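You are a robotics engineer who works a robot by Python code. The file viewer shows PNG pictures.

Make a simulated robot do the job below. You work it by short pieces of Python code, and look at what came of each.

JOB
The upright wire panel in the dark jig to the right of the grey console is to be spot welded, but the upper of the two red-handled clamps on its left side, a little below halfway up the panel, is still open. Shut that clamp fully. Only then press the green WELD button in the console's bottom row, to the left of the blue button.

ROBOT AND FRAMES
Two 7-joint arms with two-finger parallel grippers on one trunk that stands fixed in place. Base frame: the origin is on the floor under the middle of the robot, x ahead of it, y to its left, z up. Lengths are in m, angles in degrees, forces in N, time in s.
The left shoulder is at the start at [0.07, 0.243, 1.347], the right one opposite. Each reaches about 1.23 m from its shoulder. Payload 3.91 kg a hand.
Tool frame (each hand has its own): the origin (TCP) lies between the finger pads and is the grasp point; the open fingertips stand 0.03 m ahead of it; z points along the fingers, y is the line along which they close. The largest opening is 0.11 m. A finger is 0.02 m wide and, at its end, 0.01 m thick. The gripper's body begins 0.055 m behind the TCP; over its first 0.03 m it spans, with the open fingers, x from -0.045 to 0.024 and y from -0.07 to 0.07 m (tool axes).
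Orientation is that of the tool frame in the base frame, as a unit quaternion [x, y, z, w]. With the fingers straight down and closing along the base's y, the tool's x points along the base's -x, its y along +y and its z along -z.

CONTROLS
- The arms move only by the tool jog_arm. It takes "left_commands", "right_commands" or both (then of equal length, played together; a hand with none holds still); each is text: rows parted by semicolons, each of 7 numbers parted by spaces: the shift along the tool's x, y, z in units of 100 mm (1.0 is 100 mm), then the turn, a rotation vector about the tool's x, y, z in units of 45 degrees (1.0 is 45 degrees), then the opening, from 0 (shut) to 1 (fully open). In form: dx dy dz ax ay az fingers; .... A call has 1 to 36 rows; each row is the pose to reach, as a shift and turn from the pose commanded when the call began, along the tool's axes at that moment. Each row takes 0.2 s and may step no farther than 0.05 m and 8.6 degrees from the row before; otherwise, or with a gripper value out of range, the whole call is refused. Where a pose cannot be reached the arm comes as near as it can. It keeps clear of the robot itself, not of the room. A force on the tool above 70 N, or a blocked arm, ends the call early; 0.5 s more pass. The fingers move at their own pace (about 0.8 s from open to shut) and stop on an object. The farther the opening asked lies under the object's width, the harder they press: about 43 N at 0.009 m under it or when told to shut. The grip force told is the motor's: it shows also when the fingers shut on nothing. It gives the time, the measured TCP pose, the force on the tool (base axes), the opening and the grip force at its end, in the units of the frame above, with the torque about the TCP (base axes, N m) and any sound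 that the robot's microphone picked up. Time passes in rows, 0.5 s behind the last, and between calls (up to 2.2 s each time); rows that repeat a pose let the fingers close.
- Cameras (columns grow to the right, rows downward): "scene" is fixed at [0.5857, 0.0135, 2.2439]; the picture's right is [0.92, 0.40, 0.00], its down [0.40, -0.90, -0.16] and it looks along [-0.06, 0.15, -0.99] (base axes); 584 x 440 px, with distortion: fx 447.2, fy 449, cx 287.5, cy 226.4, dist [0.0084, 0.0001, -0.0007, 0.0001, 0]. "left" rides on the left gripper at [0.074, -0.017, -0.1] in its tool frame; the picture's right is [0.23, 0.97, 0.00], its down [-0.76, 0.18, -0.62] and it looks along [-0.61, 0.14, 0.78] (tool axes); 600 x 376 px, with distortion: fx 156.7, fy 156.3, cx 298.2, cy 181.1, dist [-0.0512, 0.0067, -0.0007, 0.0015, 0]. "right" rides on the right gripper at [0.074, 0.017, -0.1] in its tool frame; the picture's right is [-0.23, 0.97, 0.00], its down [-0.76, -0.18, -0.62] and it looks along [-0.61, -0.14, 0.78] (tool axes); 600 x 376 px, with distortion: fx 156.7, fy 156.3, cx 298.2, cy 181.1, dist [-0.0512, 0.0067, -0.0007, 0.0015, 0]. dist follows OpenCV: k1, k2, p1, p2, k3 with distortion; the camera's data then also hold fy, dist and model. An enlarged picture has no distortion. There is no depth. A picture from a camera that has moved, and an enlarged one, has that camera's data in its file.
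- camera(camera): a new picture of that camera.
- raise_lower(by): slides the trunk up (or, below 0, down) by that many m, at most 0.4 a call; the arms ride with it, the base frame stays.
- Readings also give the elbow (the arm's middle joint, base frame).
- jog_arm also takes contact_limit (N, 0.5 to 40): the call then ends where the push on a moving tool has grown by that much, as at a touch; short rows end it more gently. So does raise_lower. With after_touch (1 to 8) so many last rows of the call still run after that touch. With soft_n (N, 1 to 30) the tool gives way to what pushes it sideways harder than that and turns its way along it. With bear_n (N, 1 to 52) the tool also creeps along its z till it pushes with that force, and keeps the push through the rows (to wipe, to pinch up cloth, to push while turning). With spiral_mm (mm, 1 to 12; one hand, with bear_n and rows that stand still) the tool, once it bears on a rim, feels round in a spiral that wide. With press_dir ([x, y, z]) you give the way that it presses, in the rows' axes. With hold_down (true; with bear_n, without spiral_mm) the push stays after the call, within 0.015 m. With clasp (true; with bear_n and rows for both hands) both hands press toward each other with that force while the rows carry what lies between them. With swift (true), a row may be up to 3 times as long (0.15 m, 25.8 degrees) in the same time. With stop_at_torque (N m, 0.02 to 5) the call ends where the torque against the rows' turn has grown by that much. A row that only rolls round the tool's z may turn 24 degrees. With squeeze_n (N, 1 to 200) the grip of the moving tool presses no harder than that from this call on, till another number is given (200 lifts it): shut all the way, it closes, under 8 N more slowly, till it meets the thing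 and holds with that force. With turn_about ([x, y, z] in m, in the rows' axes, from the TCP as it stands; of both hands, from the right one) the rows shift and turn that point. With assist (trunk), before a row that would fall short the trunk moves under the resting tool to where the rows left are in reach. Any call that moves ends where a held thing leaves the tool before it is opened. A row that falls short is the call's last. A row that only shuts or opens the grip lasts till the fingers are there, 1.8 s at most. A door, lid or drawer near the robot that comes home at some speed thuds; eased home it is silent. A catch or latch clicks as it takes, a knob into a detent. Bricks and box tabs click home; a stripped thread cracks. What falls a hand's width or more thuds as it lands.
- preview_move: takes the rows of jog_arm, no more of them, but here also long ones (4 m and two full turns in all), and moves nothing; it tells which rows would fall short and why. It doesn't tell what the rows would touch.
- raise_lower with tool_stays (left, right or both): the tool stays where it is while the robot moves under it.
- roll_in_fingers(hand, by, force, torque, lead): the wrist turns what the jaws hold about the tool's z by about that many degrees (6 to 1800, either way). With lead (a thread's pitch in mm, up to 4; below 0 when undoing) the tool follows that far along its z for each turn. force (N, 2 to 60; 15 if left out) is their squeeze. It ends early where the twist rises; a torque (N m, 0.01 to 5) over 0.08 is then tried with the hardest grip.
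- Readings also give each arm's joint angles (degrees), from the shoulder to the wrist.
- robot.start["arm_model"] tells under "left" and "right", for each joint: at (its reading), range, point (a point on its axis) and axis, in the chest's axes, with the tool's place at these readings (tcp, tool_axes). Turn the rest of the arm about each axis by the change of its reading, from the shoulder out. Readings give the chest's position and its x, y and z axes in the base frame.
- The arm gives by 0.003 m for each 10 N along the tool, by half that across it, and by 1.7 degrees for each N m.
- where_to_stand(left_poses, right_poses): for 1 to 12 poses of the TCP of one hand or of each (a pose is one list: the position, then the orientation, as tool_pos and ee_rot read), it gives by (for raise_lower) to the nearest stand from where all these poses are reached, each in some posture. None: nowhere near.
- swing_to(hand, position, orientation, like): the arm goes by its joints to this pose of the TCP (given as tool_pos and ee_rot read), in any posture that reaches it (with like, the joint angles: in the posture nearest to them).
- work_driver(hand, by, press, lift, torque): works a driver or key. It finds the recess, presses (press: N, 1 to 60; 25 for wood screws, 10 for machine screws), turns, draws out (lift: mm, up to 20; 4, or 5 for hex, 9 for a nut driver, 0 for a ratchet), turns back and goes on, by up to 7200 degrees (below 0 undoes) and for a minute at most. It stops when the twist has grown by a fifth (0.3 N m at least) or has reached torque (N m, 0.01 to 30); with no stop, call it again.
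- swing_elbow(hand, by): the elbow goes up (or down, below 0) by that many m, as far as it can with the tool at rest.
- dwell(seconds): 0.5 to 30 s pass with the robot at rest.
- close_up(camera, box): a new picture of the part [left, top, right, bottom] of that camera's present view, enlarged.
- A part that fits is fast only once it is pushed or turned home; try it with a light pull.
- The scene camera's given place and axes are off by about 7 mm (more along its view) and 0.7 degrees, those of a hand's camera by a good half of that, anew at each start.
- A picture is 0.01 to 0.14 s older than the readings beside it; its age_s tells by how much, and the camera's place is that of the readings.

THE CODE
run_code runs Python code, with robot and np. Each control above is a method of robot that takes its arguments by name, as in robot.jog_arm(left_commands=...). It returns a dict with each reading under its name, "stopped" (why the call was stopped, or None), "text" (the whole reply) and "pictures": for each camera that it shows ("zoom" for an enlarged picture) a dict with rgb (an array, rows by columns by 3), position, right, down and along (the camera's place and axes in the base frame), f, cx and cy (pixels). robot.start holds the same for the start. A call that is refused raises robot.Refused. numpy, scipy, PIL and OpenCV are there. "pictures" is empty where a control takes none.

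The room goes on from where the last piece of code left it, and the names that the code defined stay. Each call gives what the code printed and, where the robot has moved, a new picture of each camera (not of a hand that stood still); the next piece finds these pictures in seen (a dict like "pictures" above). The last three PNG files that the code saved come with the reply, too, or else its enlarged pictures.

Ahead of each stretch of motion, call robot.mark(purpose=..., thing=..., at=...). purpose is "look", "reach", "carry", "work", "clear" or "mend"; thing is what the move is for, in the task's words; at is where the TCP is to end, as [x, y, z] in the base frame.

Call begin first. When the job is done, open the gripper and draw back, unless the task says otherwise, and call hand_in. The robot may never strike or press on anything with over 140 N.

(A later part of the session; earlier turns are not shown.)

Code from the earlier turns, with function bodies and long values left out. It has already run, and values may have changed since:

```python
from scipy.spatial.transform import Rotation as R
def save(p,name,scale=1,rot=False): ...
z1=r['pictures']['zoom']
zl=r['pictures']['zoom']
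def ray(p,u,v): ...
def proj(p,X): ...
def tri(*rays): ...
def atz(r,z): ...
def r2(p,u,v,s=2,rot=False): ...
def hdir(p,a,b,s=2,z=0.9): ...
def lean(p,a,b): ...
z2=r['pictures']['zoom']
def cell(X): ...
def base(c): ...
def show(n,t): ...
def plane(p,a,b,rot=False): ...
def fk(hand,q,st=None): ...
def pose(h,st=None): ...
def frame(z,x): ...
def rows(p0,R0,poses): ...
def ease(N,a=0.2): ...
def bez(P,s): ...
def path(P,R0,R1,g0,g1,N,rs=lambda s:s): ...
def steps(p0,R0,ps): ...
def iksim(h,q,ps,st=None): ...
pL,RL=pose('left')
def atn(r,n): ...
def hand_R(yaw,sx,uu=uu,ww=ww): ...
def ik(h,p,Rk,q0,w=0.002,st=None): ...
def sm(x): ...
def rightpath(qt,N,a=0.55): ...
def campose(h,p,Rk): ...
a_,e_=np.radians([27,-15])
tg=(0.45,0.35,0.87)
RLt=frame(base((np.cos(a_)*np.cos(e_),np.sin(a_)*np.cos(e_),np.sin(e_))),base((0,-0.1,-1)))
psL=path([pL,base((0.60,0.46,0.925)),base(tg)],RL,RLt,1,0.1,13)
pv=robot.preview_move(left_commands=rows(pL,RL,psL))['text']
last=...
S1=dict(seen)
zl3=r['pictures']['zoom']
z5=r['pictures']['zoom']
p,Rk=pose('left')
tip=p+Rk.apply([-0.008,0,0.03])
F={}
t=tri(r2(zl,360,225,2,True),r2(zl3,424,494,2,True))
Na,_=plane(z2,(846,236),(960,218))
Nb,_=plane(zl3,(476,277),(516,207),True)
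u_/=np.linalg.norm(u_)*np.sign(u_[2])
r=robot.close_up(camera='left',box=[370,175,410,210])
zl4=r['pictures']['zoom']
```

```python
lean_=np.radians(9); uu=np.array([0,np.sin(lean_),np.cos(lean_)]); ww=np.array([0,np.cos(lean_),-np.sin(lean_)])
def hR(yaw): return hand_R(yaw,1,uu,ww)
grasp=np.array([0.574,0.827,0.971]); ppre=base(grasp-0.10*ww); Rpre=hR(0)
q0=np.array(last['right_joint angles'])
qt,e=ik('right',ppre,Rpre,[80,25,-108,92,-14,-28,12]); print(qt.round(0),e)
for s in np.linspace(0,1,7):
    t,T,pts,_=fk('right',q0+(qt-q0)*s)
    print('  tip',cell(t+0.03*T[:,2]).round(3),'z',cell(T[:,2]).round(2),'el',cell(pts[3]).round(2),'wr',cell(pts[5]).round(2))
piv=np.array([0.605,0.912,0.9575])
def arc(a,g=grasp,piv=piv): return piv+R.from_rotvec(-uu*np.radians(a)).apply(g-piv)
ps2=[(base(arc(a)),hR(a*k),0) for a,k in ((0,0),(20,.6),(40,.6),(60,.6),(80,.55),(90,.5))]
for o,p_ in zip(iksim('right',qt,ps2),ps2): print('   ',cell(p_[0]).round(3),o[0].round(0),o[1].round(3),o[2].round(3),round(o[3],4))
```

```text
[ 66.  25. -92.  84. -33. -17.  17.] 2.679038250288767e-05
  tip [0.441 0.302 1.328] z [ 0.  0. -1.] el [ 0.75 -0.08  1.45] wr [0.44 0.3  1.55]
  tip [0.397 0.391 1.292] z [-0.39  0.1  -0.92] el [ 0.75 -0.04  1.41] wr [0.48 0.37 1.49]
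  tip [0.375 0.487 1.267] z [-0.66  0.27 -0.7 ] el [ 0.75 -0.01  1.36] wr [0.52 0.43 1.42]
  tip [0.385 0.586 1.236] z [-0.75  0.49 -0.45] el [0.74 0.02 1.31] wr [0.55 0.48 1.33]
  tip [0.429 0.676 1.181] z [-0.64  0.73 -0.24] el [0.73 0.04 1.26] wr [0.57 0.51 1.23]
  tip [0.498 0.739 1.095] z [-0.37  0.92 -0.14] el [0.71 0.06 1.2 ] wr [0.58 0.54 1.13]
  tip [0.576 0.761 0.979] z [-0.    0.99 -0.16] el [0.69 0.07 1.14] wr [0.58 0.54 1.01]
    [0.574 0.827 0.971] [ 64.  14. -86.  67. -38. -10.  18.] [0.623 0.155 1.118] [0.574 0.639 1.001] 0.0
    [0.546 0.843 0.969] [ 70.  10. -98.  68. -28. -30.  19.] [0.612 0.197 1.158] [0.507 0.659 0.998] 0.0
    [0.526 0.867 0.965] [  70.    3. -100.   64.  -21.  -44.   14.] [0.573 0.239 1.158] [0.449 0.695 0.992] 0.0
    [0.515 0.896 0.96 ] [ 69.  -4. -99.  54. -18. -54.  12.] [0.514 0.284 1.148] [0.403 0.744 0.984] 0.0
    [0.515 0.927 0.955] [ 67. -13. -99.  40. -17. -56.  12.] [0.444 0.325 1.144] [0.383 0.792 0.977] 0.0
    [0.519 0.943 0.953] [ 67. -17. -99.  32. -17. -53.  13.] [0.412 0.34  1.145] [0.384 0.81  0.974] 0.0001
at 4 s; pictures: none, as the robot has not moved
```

```python
qt,e=ik('right',ppre,Rpre,[74,24,-102,84,-28,-19,22]); print(qt.round(0),e)
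robot.mark(purpose='reach',thing='red handle of the upper clamp',at=ppre.tolist())
last=robot.swing_to(hand='right',position=ppre.tolist(),orientation=Rpre.as_quat().tolist(),like=qt.tolist()); print(last['text']); print(cell(last['right_elbow']),cell(last['right_tool_pos']))
```

```text
[ 69.  25. -96.  84. -37. -19.  23.] 1.009097129256267e-05
t: 8.4
left_tool_pos: [0.5621, -0.0734, 0.8714]
left_ee_rot: [0.093, 0.788, -0.125, 0.596]
left_wrist_force: [0.0, 0.0, 0.0]
left_wrist_torque: [-0.02, 0.0, 0.0]
left_width: 0.0109
left_gripper_force: 0.0
left_joint angles: [-12.8, 4.4, -35.3, 120.1, -30.9, -35.4, 31.7]
left_elbow: [-0.0189, 0.2631, 0.8115]
right_tool_pos: [0.9215, 0.1056, 0.9861]
right_ee_rot: [0.701, -0.295, 0.25, -0.599]
right_wrist_force: [-0.5, 0.5, 0.6]
right_wrist_torque: [-0.01, -0.04, 0.02]
right_width: 0.1101
right_gripper_force: 0.0
right_joint angles: [68.8, 25.4, -94.9, 86.1, -34.0, -20.0, 19.3]
right_elbow: [0.5378, -0.4399, 1.1656]
trunk travel left (down, up): [-0.792, 0.148]
chest position: [0.0085, -0.0018, 1.3477]
chest axes: [[1.0, 0.0, -0.007], [0.0, 1.0, 0.0011], [0.007, -0.0011, 1.0]]
[0.691  0.0728 1.1656] [0.5731 0.7293 0.9861]
at 8 s; pictures: scene, right
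```

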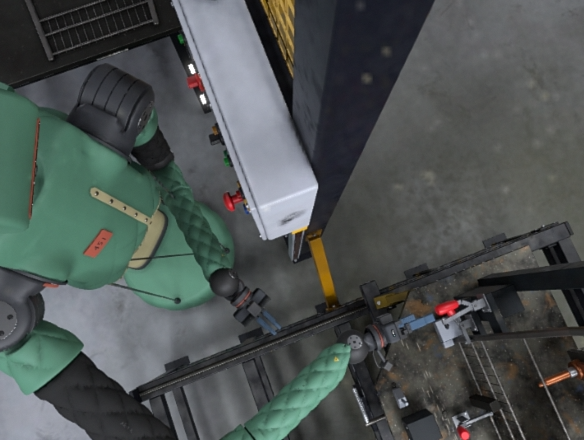

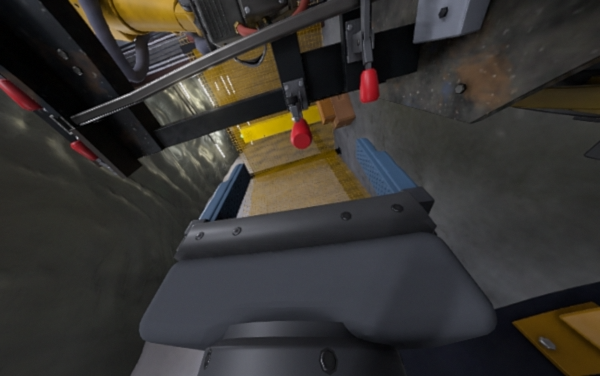

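```python
S2=dict(seen)
r=robot.close_up(camera='right',box=[262,70,332,158]); zr2=r['pictures']['zoom']; save(zr2,'a.png',2)
print({a:(b if a!='rgb' else b.shape) for a,b in zr2.items()})
r=robot.close_up(camera='scene',box=[395,280,495,345]); z6=r['pictures']['zoom']; save(z6,'b.png',2)
r=robot.close_up(camera='left',box=[350,155,430,225]); zl5=r['pictures']['zoom']; save(zl5,'c.png',2,True)
```

```text
{'position': array([ 0.901 , -0.0203,  0.9839]), 'right': array([-0.2699,  0.0576, -0.9612]), 'down': array([-0.9524,  0.1306,  0.2753]), 'along': array([0.1413, 0.9898, 0.0195]), 'f': 646.2, 'cx': 305.8, 'cy': 472.2, 'age_s': 0.037, 'rgb': (377, 600, 3)}
at 8 s; pictures: a.png, b.png, c.png
```

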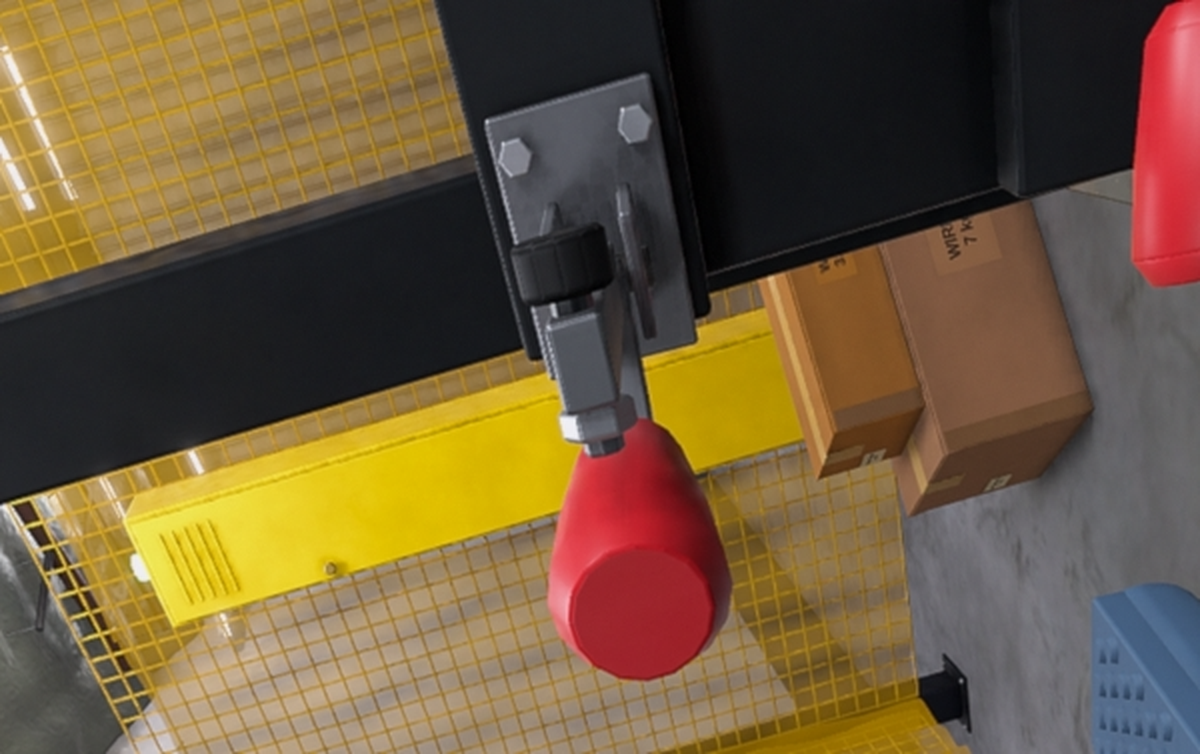

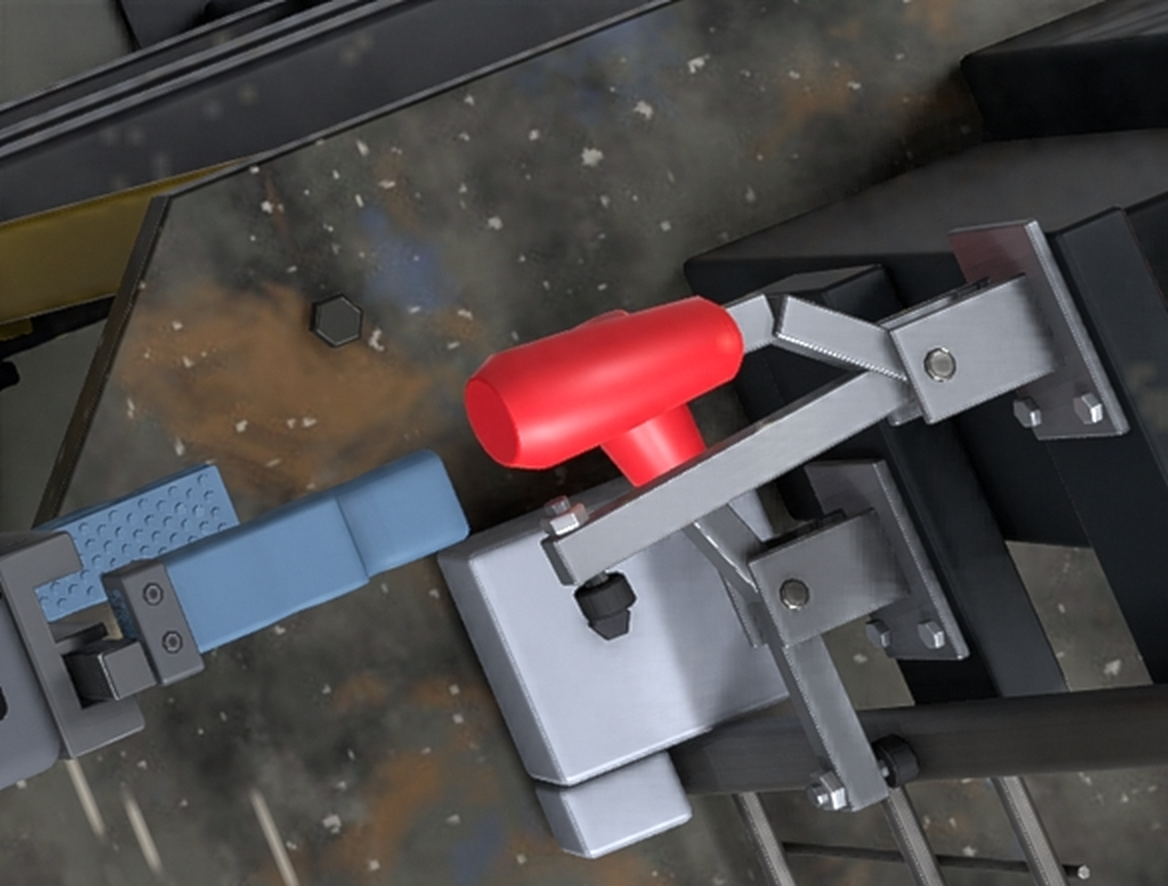

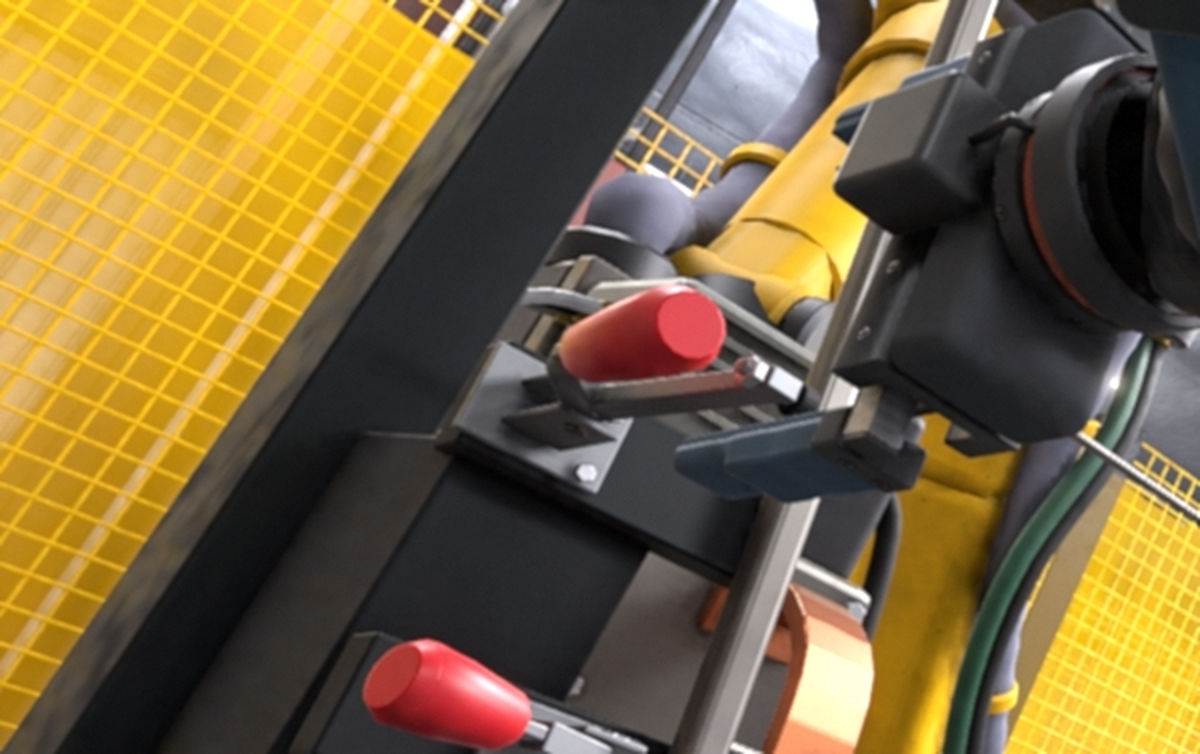

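```python
p,Rk=pose('right')
for nm,v in (('low inner left',[-0.01,0.055,0.03]),('low inner right',[0.01,0.055,0.03]),('up outer left',[-0.01,-0.063,0.03]),('up outer right',[0.01,-0.063,0.03]),('up inner left',[-0.01,-0.055,0.03])):
    X=p+Rk.apply(v); print(nm,(proj(z6,X)*2+.5).round(0),(proj(zr2,X)*2+.5).round(0),(np.array([1199,753])-(proj(zl5,X)*2+.5)).round(0))
dA=p+Rk.apply([-0.01,0.055,0.03]); dA=dA-atz(r2(z6,213,463),dA[2]); dB=p+Rk.apply([0,-0.062,0.03]); dB=dB-atz(r2(z6,452,489),dB[2]); print(cell(dA),cell(dB))
def shifted(pic,d): q=dict(pic); q['position']=pic['position']+d; return q
dS=(dA+dB)/2; z2c=shifted(z2,dS)
F={}
for n_,a,b,c in (('handle tip',(213,495),(641,612),(685,193)),('nut top',(303,606),(604,447),(733,226)),('arm tip',(300,680),(581,362),(765,245)),('plate top right',(1090,510),(486,123),None),('plate bot left',(846,236),(695,342),(476,277)),('plate bot right',(967,516),(647,76),(602,335)),('bolt bot right',(946,481),(634,124),(594,319)),('bolt top right',(1028,476),(514,158),None)):
    t=tri(r2(z2c,*a),r2(zr2,*b)); F[n_]=cell(t[0]); print(n_,cell(t[0]),t[1], '' if c is None else (cell(tri(r2(zr2,*b),r2(zl3,*c,2,True))[0]),tri(r2(zr2,*b),r2(zl3,*c,2,True))[1]))
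up=F['bolt top right']-F['bolt bot right'];print(up,np.degrees(np.arctan2(up[1],up[2])))
up=F['plate top right']-F['plate bot right'];print(up,np.degrees(np.arctan2(up[1],up[2])))
mid=(F['plate top right']+F['plate bot right'])/2; d=F['handle tip']-mid; print(d,np.degrees(np.arctan2(d[2],-d[1])))
r=robot.close_up(camera='right',box=[180,120,440,240]); zr3=r['pictures']['zoom']; save(zr3,'a.png',2)
for v in ([-0.01,0.055,0.03],[0.01,0.055,0.03],[-0.01,-0.055,0.03],[0.01,-0.055,0.03]): print(v,(proj(zr3,p+Rk.apply(v))*2+.5).round(0))
```

```text
low inner left [[202. 435.]] [[1092.  743.]] [[696. 454.]]
low inner right [[234. 512.]] [[1092.  582.]] [[757. 487.]]
up outer left [[420. 420.]] [[149. 926.]] [[852. 133.]]
up outer right [[456. 505.]] [[ 75. 797.]] [[902. 171.]]
up inner left [[404. 421.]] [[207. 915.]] [[842. 153.]]
[-0.0072  0.0002  0.    ] [-0.0067 -0.0009  0.    ]
handle tip [0.5717 0.8042 0.9705] [0.0013, 0.0013] (array([0.5681, 0.8074, 0.9717]), [0.002, 0.002])
nut top [0.5941 0.8112 0.9698] [0.0017, 0.0017] (array([0.5912, 0.8117, 0.9714]), [0.0023, 0.0023])
arm tip [0.6061 0.8057 0.9704] [0.0009, 0.0009] (array([0.6038, 0.8088, 0.9713]), [0.0016, 0.0016])
plate top right [0.6261 0.9456 0.9681] [0.0041, 0.0041] 
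plate bot left [0.5738 0.9387 0.9345] [0.0033, 0.0033] (array([0.5685, 0.9441, 0.9341]), [0.0016, 0.0016])
plate bot right [0.6259 0.9385 0.9343] [0.0035, 0.0035] (array([0.6214, 0.9391, 0.9349]), [0.0018, 0.0018])
bolt bot right [0.6185 0.9358 0.9391] [0.0032, 0.0032] (array([0.6143, 0.9375, 0.9394]), [0.0016, 0.0016])
bolt top right [0.6185 0.9396 0.9644] [0.0032, 0.0032] 
[-0.0001  0.0038  0.0253] 8.564483944797239
[0.0002 0.007  0.0338] 11.745688172196127
[-0.0543 -0.1378  0.0193] 7.971159042893584
[-0.01, 0.055, 0.03] [[803. 273.]]
[0.01, 0.055, 0.03] [[803. 186.]]
[-0.01, -0.055, 0.03] [[328. 365.]]
[0.01, -0.055, 0.03] [[290. 295.]]
at 8 s; pictures: a.png
```

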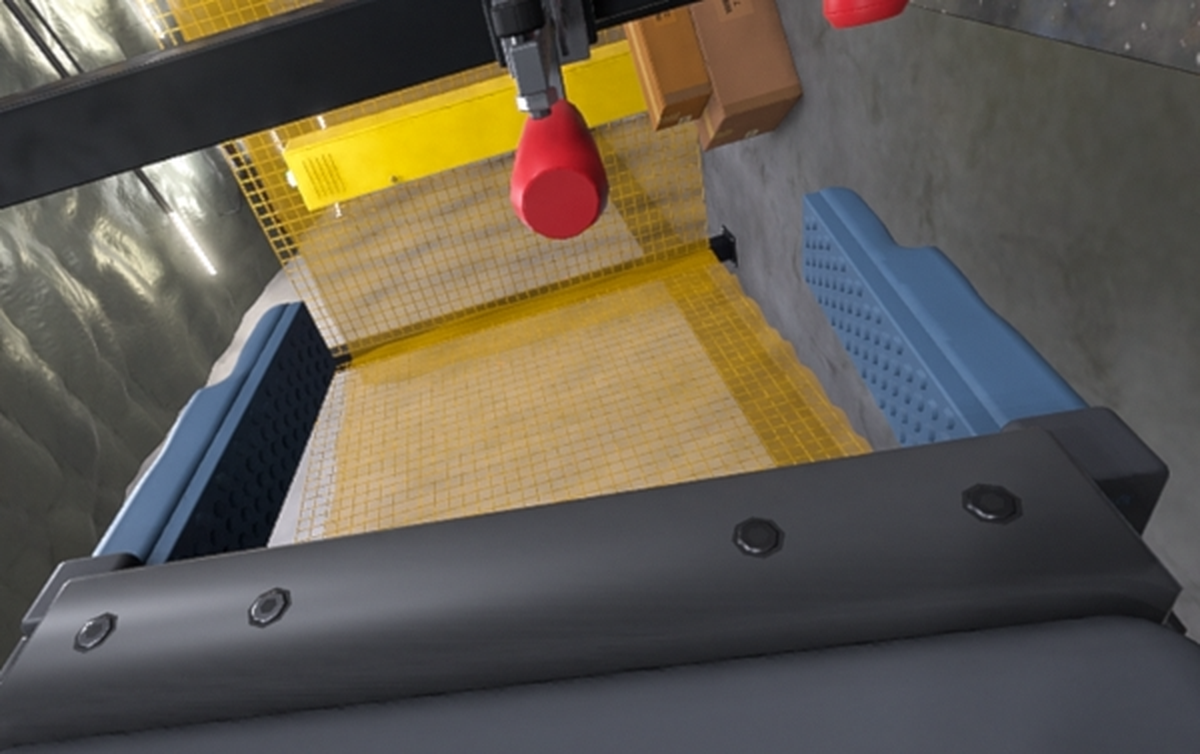

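```python
lean_=np.radians(8.3); uu=np.array([0,np.sin(lean_),np.cos(lean_)]); ww=np.array([0,np.cos(lean_),-np.sin(lean_)])
tipc=np.array([0.572,0.805,0.971])
def onplane(r,h=0):
    o,d=r;o=cell(o);d=cell(d); return o+d*((tipc+h*uu-o)@uu)/(d@uu)-h*uu
tip_s=onplane(r2(z2c,213,495)); root=onplane(r2(z2c,540,375)); piv=onplane(r2(z2c,832,415),0.012)
print('tip',tip_s,'root',root,'piv',piv,'arm tip',onplane(r2(z2c,312,685),0.005))
hd=(root-tip_s)/np.linalg.norm(root-tip_s); print(hd)
grasp=tipc+0.018*hd; piv=piv+(tipc-tip_s)*0.5; print(grasp,piv,np.linalg.norm(grasp-piv))
p,Rk=pose('right')
ps=path([p,base(grasp)],Rk,hR(-2),0.85,0.42,5); ps.append((ps[-1][0],ps[-1][1],0.0))
print(steps(p,Rk,ps))
robot.mark(purpose='reach',thing='red handle of the upper clamp',at=base(grasp).tolist())
last=robot.jog_arm(right_commands=rows(p,Rk,ps)); print(last['text']); print(cell(last['right_elbow']),cell(last['right_tool_pos']),cell(last['right_wrist_force']))
cmd=(ps[-1][0],ps[-1][1])
r=robot.close_up(camera='scene',box=[410,270,510,345]); save(r['pictures']['zoom'],'b.png',2)
```

```text
tip [0.5728 0.8047 0.971 ] root [0.5758 0.8692 0.9616] piv [0.5995 0.9099 0.9557] arm tip [0.6075 0.8052 0.971 ]
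[ 0.0464  0.9885 -0.1442]
[0.5728 0.8228 0.9684] [0.5991 0.9101 0.9557] 0.09203335659594145
(np.float64(0.022249459402756657), np.float64(0.5393373815256437))
t: 10.9
left_tool_pos: [0.5623, -0.0732, 0.8711]
left_ee_rot: [0.093, 0.788, -0.125, 0.595]
left_wrist_force: [-0.7, -0.5, 0.1]
left_wrist_torque: [-0.01, -0.01, 0.01]
left_width: 0.0109
left_gripper_force: 0.0
left_joint angles: [-12.7, 4.4, -35.4, 120.2, -30.9, -35.5, 31.6]
left_elbow: [-0.0196, 0.2625, 0.8102]
right_tool_pos: [0.9885, 0.171, 0.9679]
right_ee_rot: [0.703, -0.279, 0.237, -0.609]
right_wrist_force: [4.1, 2.2, -0.2]
right_wrist_torque: [0.49, 0.23, -0.1]
right_width: 0.0282
right_gripper_force: 43.0
right_joint angles: [64.3, 15.2, -86.5, 69.5, -44.0, -9.3, 23.2]
right_elbow: [0.5517, -0.3484, 1.1183]
right joints allow a turn about the tool's z of: [280.0, -260.0]
trunk travel left (down, up): [-0.792, 0.148]
chest position: [0.0102, 0.0003, 1.3451]
chest axes: [[1.0, 0.0, -0.0076], [0.0, 1.0, 0.0003], [0.0076, -0.0003, 1.0]]
[0.6357 0.1471 1.1183] [0.5738 0.8229 0.9679] [ 1.3202  4.4617 -0.2   ]
at 11 s; pictures: scene, right, b.png
```

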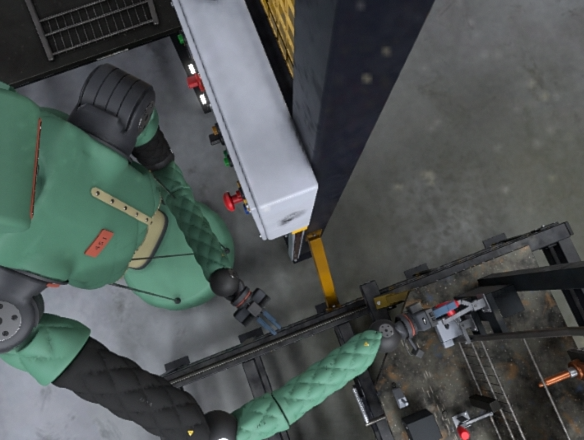

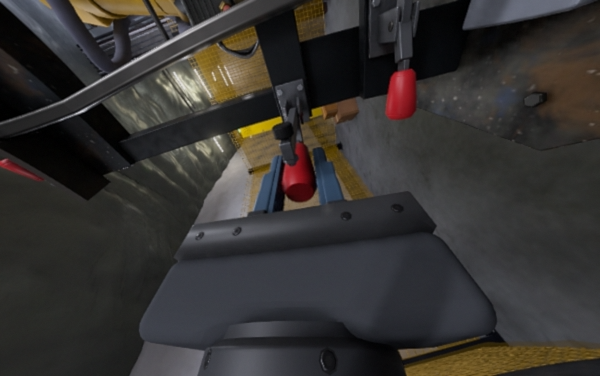

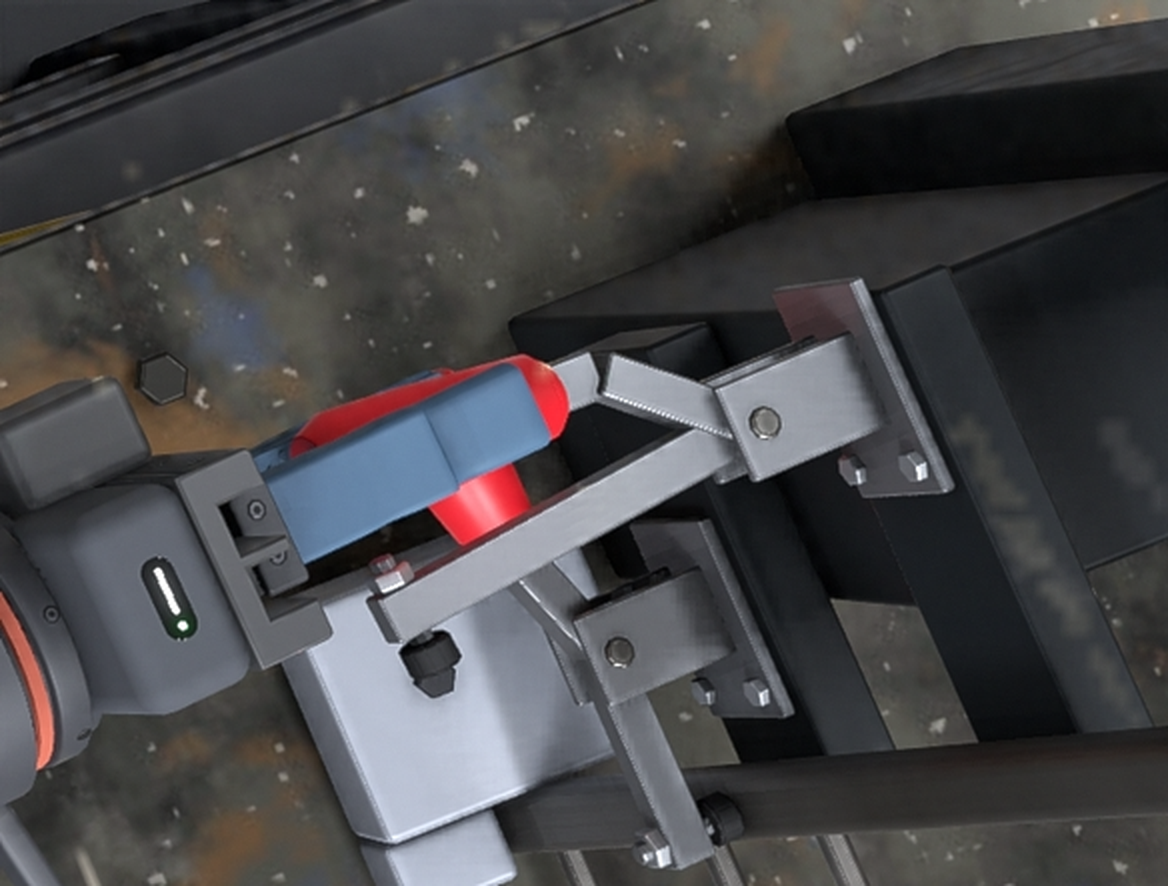

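```python
p,Rk=cmd
def arcpose(a,yaw): return (base(arc(a,grasp,piv)),R.from_rotvec(-base(uu)*np.radians(yaw))*Rk,0.0)
for name,fy in (('1:1',lambda a:a),('sat55',lambda a:a if a<45 else 45+(a-45)*0.3)):
    A=np.arange(5,101,5); ps=[arcpose(a,fy(a)) for a in A]
    print(name,robot.preview_move(right_commands=rows(p,Rk,ps))['text'])
    for a,o,p_ in list(zip(A,iksim('right',last['right_joint angles'],ps),ps))[3::2]: print('   ',a,cell(p_[0]).round(3),o[0].round(0),o[1].round(3),o[2].round(3),round(o[3],4))
```

```text
1:1 right hand would fall short: row 15, 16, 17, 18, 19, 20 (row 15: joint 2 at its end (1 is at the shoulder); short by 0.008 m and 4.0 degrees; no clear posture reaches the last pose from here; with assist the robot looks for a place from which the rows are in reach)
    20 [0.544 0.837 0.966] [ 69.  10. -98.  70. -26. -38.  16.] [0.609 0.2   1.152] [0.485 0.658 0.993] 0.0
    30 [0.532 0.847 0.965] [ 68.   6. -98.  68. -21. -49.  12.] [0.582 0.226 1.144] [0.443 0.681 0.989] 0.0
    40 [0.522 0.86  0.963] [ 67.   1. -97.  63. -20. -59.  10.] [0.546 0.255 1.135] [0.405 0.712 0.985] 0.0
    50 [0.515 0.874 0.961] [ 66.  -5. -96.  55. -19. -67.   9.] [0.5   0.287 1.127] [0.373 0.748 0.979] 0.0
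    60 [0.51  0.889 0.959] [ 65. -12. -95.  44. -18. -73.   9.] [0.441 0.321 1.126] [0.348 0.789 0.973] 0.0
    70 [0.507 0.905 0.956] [ 64. -24. -94.  24. -18. -74.  11.] [0.344 0.363 1.136] [0.331 0.834 0.967] 0.0
    80 [0.508 0.921 0.954] [ 64. -24. -92.   1. -18. -68.  14.] [0.341 0.365 1.138] [0.311 0.839 0.98 ] 0.0475
    90 [0.511 0.936 0.952] [ 66. -24. -70.   1. -36. -74.  19.] [0.357 0.338 1.093] [0.312 0.823 0.978] 0.1026
    100 [0.517 0.951 0.95 ] [ 63. -24. -43.   1. -68. -87.  13.] [0.315 0.324 1.051] [0.275 0.814 1.146] 0.2303
sat55 right hand would fall short: row 19, 20 (row 19: joint 2 at its end (1 is at the shoulder); short by 0.006 m and 1.0 degrees; the last pose is in reach with the trunk moved by -0.1 m; with assist the robot looks for a place from which the rows are in reach)
    20 [0.544 0.837 0.966] [ 69.  10. -98.  70. -26. -38.  16.] [0.609 0.2   1.152] [0.485 0.658 0.993] 0.0
    30 [0.532 0.847 0.965] [ 68.   6. -98.  68. -21. -49.  12.] [0.582 0.226 1.144] [0.443 0.681 0.989] 0.0
    40 [0.522 0.86  0.963] [ 67.   1. -97.  63. -20. -59.  10.] [0.546 0.255 1.135] [0.405 0.712 0.985] 0.0
    50 [0.515 0.874 0.961] [ 66.  -4. -96.  57. -19. -64.   9.] [0.512 0.28  1.129] [0.381 0.74  0.981] 0.0
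    60 [0.51  0.889 0.959] [ 66.  -7. -96.  52. -19. -65.   9.] [0.484 0.298 1.128] [0.369 0.762 0.977] 0.0
    70 [0.507 0.905 0.956] [ 66. -11. -95.  45. -19. -66.  10.] [0.451 0.318 1.129] [0.361 0.785 0.974] 0.0
    80 [0.508 0.921 0.954] [ 65. -16. -95.  36. -19. -65.  11.] [0.412 0.338 1.132] [0.355 0.809 0.971] 0.0
    90 [0.511 0.936 0.952] [ 65. -23. -95.  23. -19. -61.  12.] [0.353 0.362 1.139] [0.352 0.832 0.967] 0.0
    100 [0.517 0.951 0.95 ] [ 64. -24. -95.   1. -22. -50.  17.] [0.34  0.365 1.138] [0.44  0.817 0.948] 0.1121
at 11 s; pictures: scene
```

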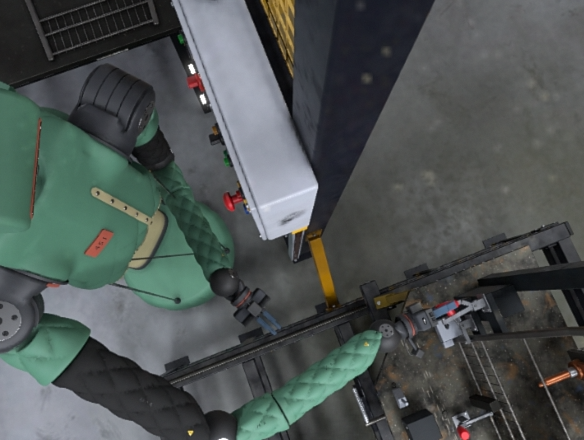

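```python
fy=lambda a:a if a<45 else 45+(a-45)*0.4
A=np.arange(3,76,3); ps=[arcpose(a,fy(a)) for a in A]
robot.mark(purpose='work',thing='shut the upper clamp',at=ps[-1][0].tolist())
last=robot.jog_arm(right_commands=rows(p,Rk,ps),contact_limit=38); print(last['text']); print(last['stopped'])
def angle_now():
    c=cell(last['right_tool_pos'])-piv; g=grasp-piv
    c2=c-uu*(c@uu); return np.degrees(np.arctan2(-np.cross(g,c2)@uu,g@c2)),np.linalg.norm(c2),c@uu
print(cell(last['right_elbow']),cell(last['right_tool_pos']),cell(last['right_wrist_force']),angle_now())
r=robot.close_up(camera='scene',box=[420,260,530,345]); z7=r['pictures']['zoom']; save(z7,'b.png',2)
```

```text
t: 12.5
left_tool_pos: [0.5621, -0.0722, 0.8721]
left_ee_rot: [0.093, 0.788, -0.125, 0.595]
left_wrist_force: [0.6, -0.1, 0.1]
left_wrist_torque: [0.01, -0.02, -0.02]
left_width: 0.0109
left_gripper_force: 0.0
left_joint angles: [-12.8, 4.5, -35.4, 120.2, -30.8, -35.4, 31.6]
left_elbow: [-0.0192, 0.2637, 0.8111]
right_tool_pos: [0.9886, 0.1704, 0.969]
right_ee_rot: [0.678, -0.333, 0.304, -0.58]
right_wrist_force: [3.2, -5.8, 0.0]
right_wrist_torque: [-0.17, 0.35, 0.04]
right_width: 0.0282
right_gripper_force: 42.4
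right_joint angles: [68.9, 14.3, -95.5, 71.8, -32.6, -25.6, 19.4]
right_elbow: [0.5666, -0.3372, 1.1514]
right joints allow a turn about the tool's z of: [180.0, -240.0]
trunk travel left (down, up): [-0.792, 0.148]
chest position: [0.0106, -0.0018, 1.3459]
chest axes: [[1.0, 0.0011, -0.0076], [-0.0011, 1.0, 0.001], [0.0076, -0.001, 1.0]]
stopped in row 5 (right hand): the force on the tool changed by as much as was asked; the commanded pose now lies on the row's line, as far along as the tool got
stopped in row 5 (right hand): the force on the tool changed by as much as was asked; the commanded pose now lies on the row's line, as far along as the tool got
[0.6382 0.1656 1.1514] [0.5743 0.8226 0.969 ] [ 6.3735 -1.8051  0.    ] (np.float64(-0.9053298817294488), np.float64(0.09194738323641202), np.float64(0.0005550951464153123))
at 12 s; pictures: scene, right, b.png
```

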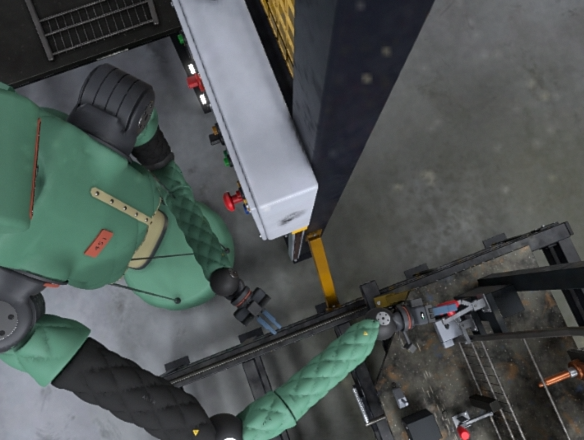

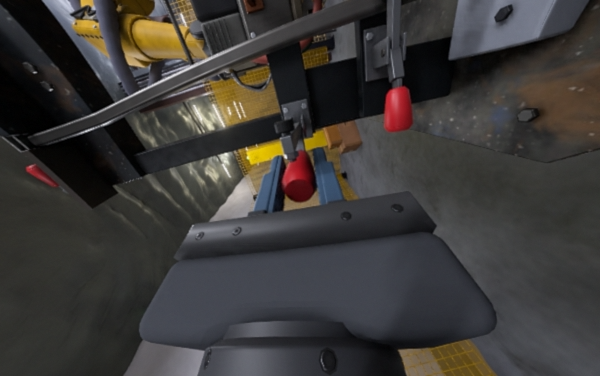

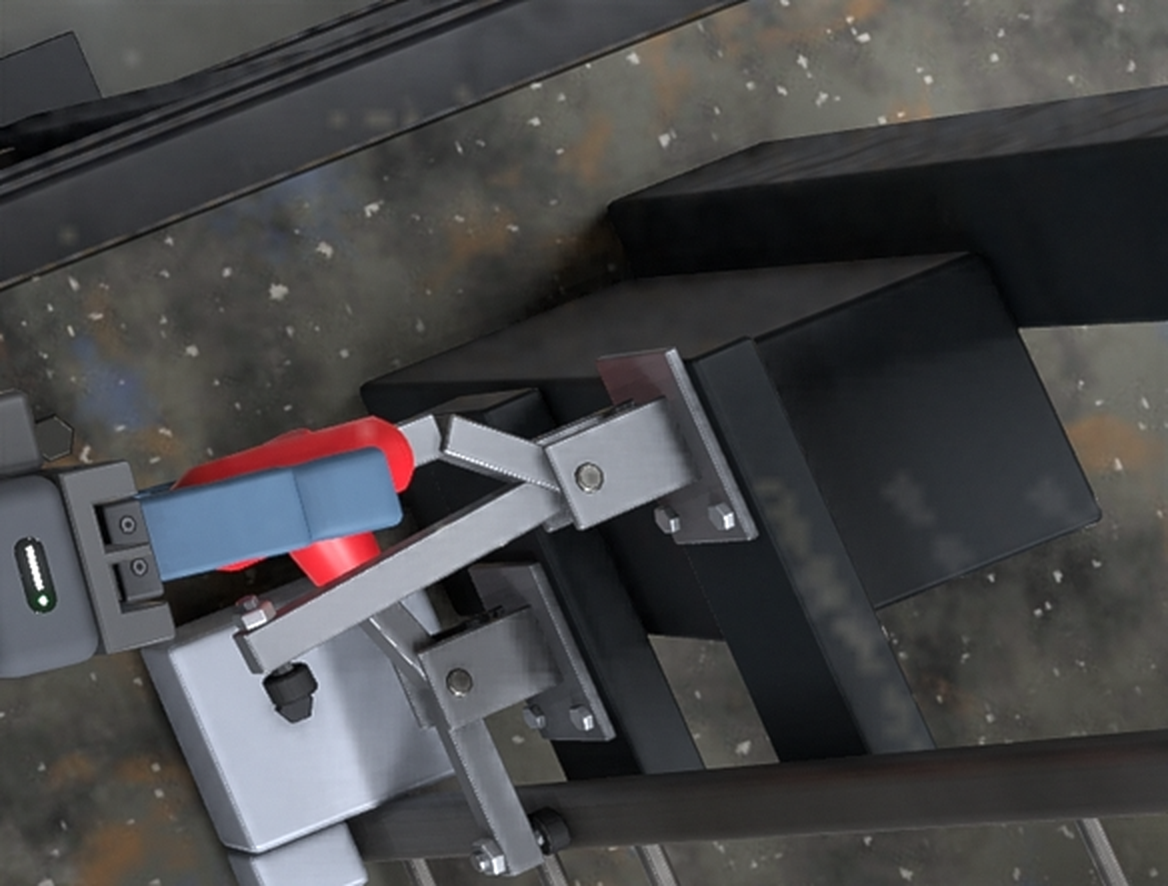

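```python
S3=dict(seen)
r=robot.close_up(camera='right',box=[220,0,360,130]); zr4=r['pictures']['zoom']; save(zr4,'a.png',2)
r=robot.close_up(camera='right',box=[0,120,110,220]); zr5=r['pictures']['zoom']; save(zr5,'c.png',2)
z7c=shifted(z7,dS)
for uv in ((700,775),(700,838),(900,755),(900,826),(1100,737),(1100,813)): print(uv,onplane(r2(z7c,*uv)))
p,Rk=pose('right'); zc_=cell(Rk.apply([0,0,1])); yaw0=np.degrees(np.arctan2(zc_[0],zc_@ww)); print(yaw0)
g2=cell(p)
for yend in (10,0,-10,-20,-30):
    A=np.arange(5,101,5); ps=[(base(arc(-a,g2,piv)),hR(yaw0+(yend-yaw0)*min(a/80,1)),0.0) for a in A]
    print(yend,robot.preview_move(right_commands=rows(p,Rk,ps))['text'])
    for a,o,p_ in list(zip(A,iksim('right',last['right_joint angles'],ps),ps))[5::4]: print('   ',a,cell(p_[0]).round(3),o[0].round(0),o[1].round(3),o[2].round(3),round(o[3],4))
```

```text
(700, 775) [0.6838 0.9107 0.9556]
(700, 838) [0.6984 0.9033 0.9567]
(900, 755) [0.7003 0.9665 0.9474]
(900, 826) [0.7168 0.9579 0.9487]
(1100, 737) [0.7174 1.0228 0.9392]
(1100, 813) [0.7353 1.0133 0.9406]
8.431962949212792
10 every row is in reach
    30 [0.622 0.822 0.969] [ 67.  14. -92.  66. -38. -20.  23.] [0.635 0.159 1.142] [0.592 0.636 0.996] 0.0
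    50 [0.651 0.835 0.967] [ 66.  13. -89.  60. -42. -15.  25.] [0.624 0.169 1.133] [0.62  0.65  0.994] 0.0
    70 [0.674 0.857 0.964] [ 64.   9. -82.  52. -50. -10.  28.] [0.599 0.189 1.117] [0.641 0.672 0.991] 0.0
    90 [0.688 0.886 0.96 ] [ 59.   3. -65.  42. -67.  -1.  29.] [0.547 0.221 1.084] [0.654 0.7   0.987] 0.0
0 every row is in reach
    30 [0.622 0.822 0.969] [ 66.  15. -89.  65. -43. -14.  25.] [0.633 0.153 1.13 ] [0.604 0.635 0.996] 0.0
    50 [0.651 0.835 0.967] [ 61.  13. -78.  58. -53.  -4.  27.] [0.611 0.158 1.099] [0.64  0.647 0.995] 0.0
    70 [0.674 0.857 0.964] [ 56.   7. -61.  49. -60.   8.  19.] [0.565 0.185 1.063] [0.67  0.669 0.991] 0.0
    90 [0.688 0.886 0.96 ] [ 57.  -0. -49.  37. -59.  17.   6.] [0.523 0.232 1.07 ] [0.688 0.698 0.987] 0.0
-10 every row is in reach
    30 [0.622 0.822 0.969] [ 63.  15. -83.  64. -49.  -7.  27.] [0.627 0.147 1.111] [0.617 0.634 0.997] 0.0
    50 [0.651 0.835 0.967] [ 56.  11. -65.  56. -58.   9.  20.] [0.587 0.157 1.062] [0.661 0.647 0.995] 0.0
    70 [0.674 0.857 0.964] [ 56.   4. -54.  44. -56.  22.   8.] [0.551 0.198 1.061] [0.699 0.671 0.991] 0.0
    90 [0.688 0.886 0.96 ] [ 60.  -3. -47.  28. -52.  32.  -3.] [0.517 0.256 1.097] [0.721 0.7   0.987] 0.0
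-20 right hand would fall short: row 18, 19, 20 (row 18: the arm is stretched; short by 0.006 m and 0.0 degrees; the last pose is in reach with the trunk moved by -0.1 m; with assist the robot looks for a place from which the rows are in reach)
    30 [0.622 0.822 0.969] [ 59.  14. -76.  62. -55.   0.  26.] [0.614 0.142 1.086] [0.629 0.634 0.997] 0.0
    50 [0.651 0.835 0.967] [ 55.   9. -58.  53. -56.  19.  13.] [0.573 0.164 1.052] [0.682 0.649 0.994] 0.0
    70 [0.674 0.857 0.964] [ 58.   2. -51.  36. -52.  35.   2.] [0.544 0.219 1.078] [0.727 0.677 0.99 ] 0.0
    90 [0.688 0.886 0.96 ] [ 64.  -6. -42.  15. -52.  47.  -9.] [0.477 0.329 1.19 ] [0.737 0.711 0.996] 0.0254
-30 right hand would fall short: row 16, 17, 18, 19, 20 (row 16: the arm is stretched; short by 0.01 m and 3.0 degrees; the last pose is in reach with the trunk moved by -0.2 m; with assist the robot looks for a place from which the rows are in reach)
    30 [0.622 0.822 0.969] [ 56.  13. -68.  61. -57.   8.  23.] [0.599 0.141 1.063] [0.642 0.635 0.996] 0.0
    50 [0.651 0.835 0.967] [ 55.   7. -55.  48. -54.  29.   9.] [0.565 0.176 1.054] [0.702 0.654 0.994] 0.0
    70 [0.674 0.857 0.964] [ 62.  -2. -49.  23. -48.  50.  -5.] [0.528 0.258 1.114] [0.755 0.687 0.989] 0.0
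    90 [0.688 0.886 0.96 ] [ -67.  -24. -148.    1. -165. -116.  173.] [-0.273 -0.281  1.185] [-0.7   -0.444  0.981] 2.0427
at 12 s; pictures: scene, a.png, c.png
```

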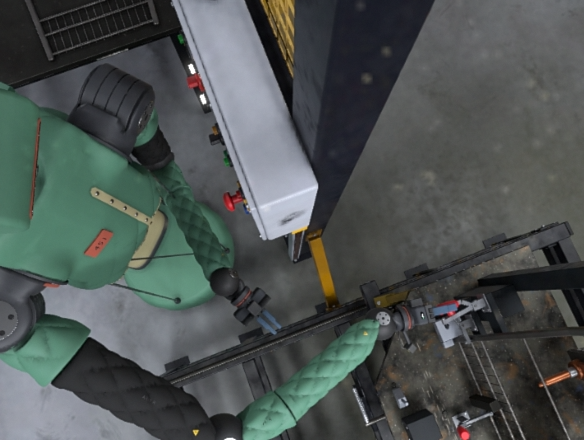

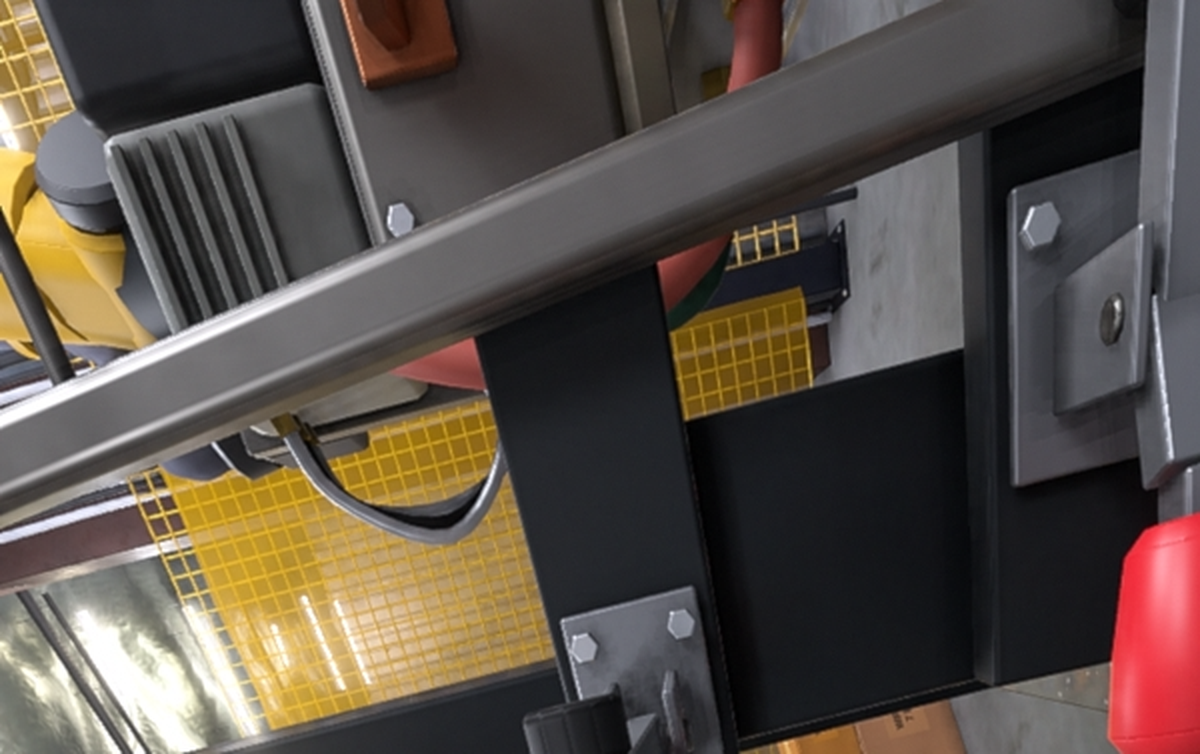

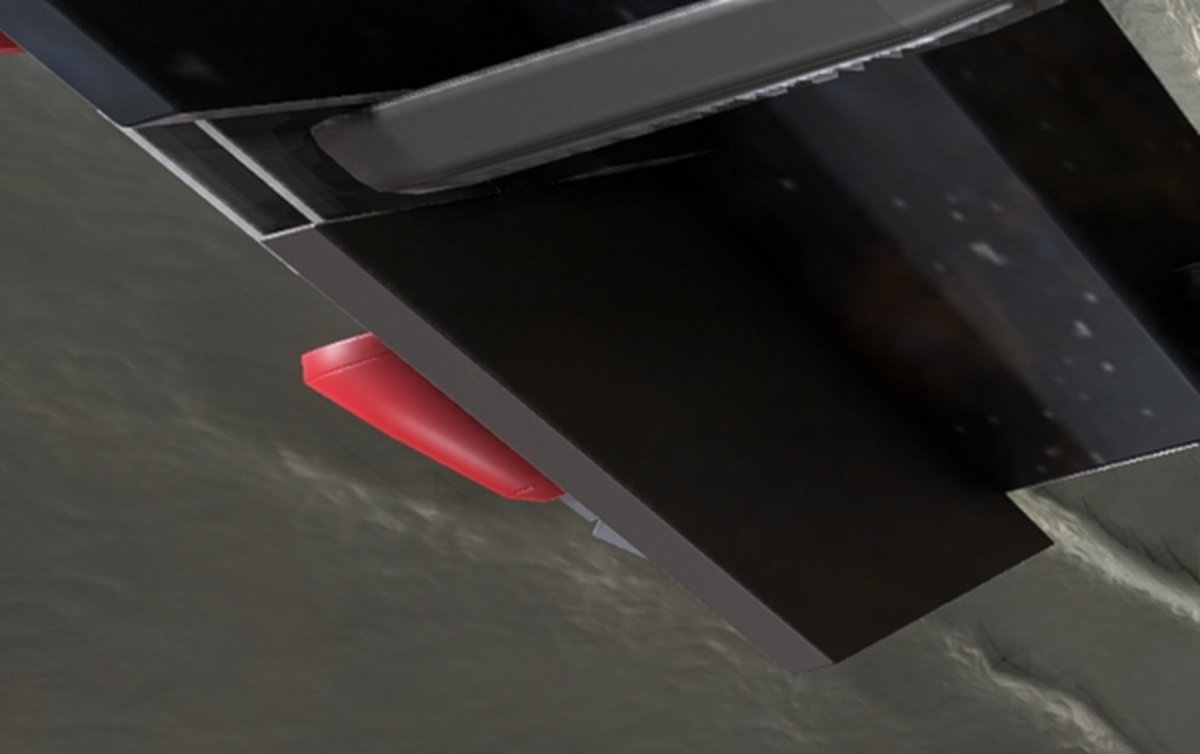

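```python
yend=-6
def yawf(a): return yaw0+(yend-yaw0)*min(a/70,1)
A=np.arange(3,97,3); ps=[(base(arc(-a,g2,piv)),hR(yawf(a)),0.0) for a in A]
pv=robot.preview_move(right_commands=rows(p,Rk,ps))['text']; print(pv)
if 'every row is in reach' in pv:
    robot.mark(purpose='work',thing='shut the upper clamp',at=base(arc(-87,g2,piv)).tolist())
    last=robot.jog_arm(right_commands=rows(p,Rk,ps),contact_limit=38); print(last['text'])
    print(cell(last['right_elbow']),cell(last['right_tool_pos']),cell(last['right_wrist_force']),angle_now())
    r=robot.close_up(camera='scene',box=[430,280,530,355]); z8=r['pictures']['zoom']; save(z8,'b.png',2)
    r=robot.close_up(camera='left',box=[360,170,410,215]); zl6=r['pictures']['zoom']; save(zl6,'c.png',2,True)
```

```text
every row is in reach
t: 19.2
left_tool_pos: [0.5616, -0.0747, 0.8731]
left_ee_rot: [0.092, 0.788, -0.124, 0.596]
left_wrist_force: [0.4, -0.7, 0.0]
left_wrist_torque: [-0.05, -0.03, 0.02]
left_width: 0.0109
left_gripper_force: 0.0
left_joint angles: [-12.8, 4.3, -35.3, 120.2, -30.9, -35.5, 31.5]
left_elbow: [-0.0194, 0.2603, 0.8128]
right_tool_pos: [1.1201, 0.1309, 0.9601]
right_ee_rot: [0.71, -0.259, 0.214, -0.619]
right_wrist_force: [-5.6, -19.3, 5.6]
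right_wrist_torque: [-0.03, -0.46, 0.18]
right_width: 0.0282
right_gripper_force: 43.0
right_joint angles: [58.5, -0.7, -49.9, 33.8, -53.1, 24.7, 1.1]
right_elbow: [0.5433, -0.2067, 1.0873]
right joints allow a turn about the tool's z of: [190.0, -170.0]
trunk travel left (down, up): [-0.792, 0.148]
chest position: [0.0087, -0.003, 1.3457]
chest axes: [[1.0, -0.0009, -0.0058], [0.0009, 1.0, 0.002], [0.0058, -0.002, 1.0]]
heard: click
[0.5291 0.2408 1.0873] [0.6948 0.8882 0.9601] [  9.7794 -17.556    5.6   ] (np.float64(-93.48896911552681), np.float64(0.09829599244030997), np.float64(0.00123050282459125))
at 19 s; pictures: scene, right, left, b.png, c.png
```

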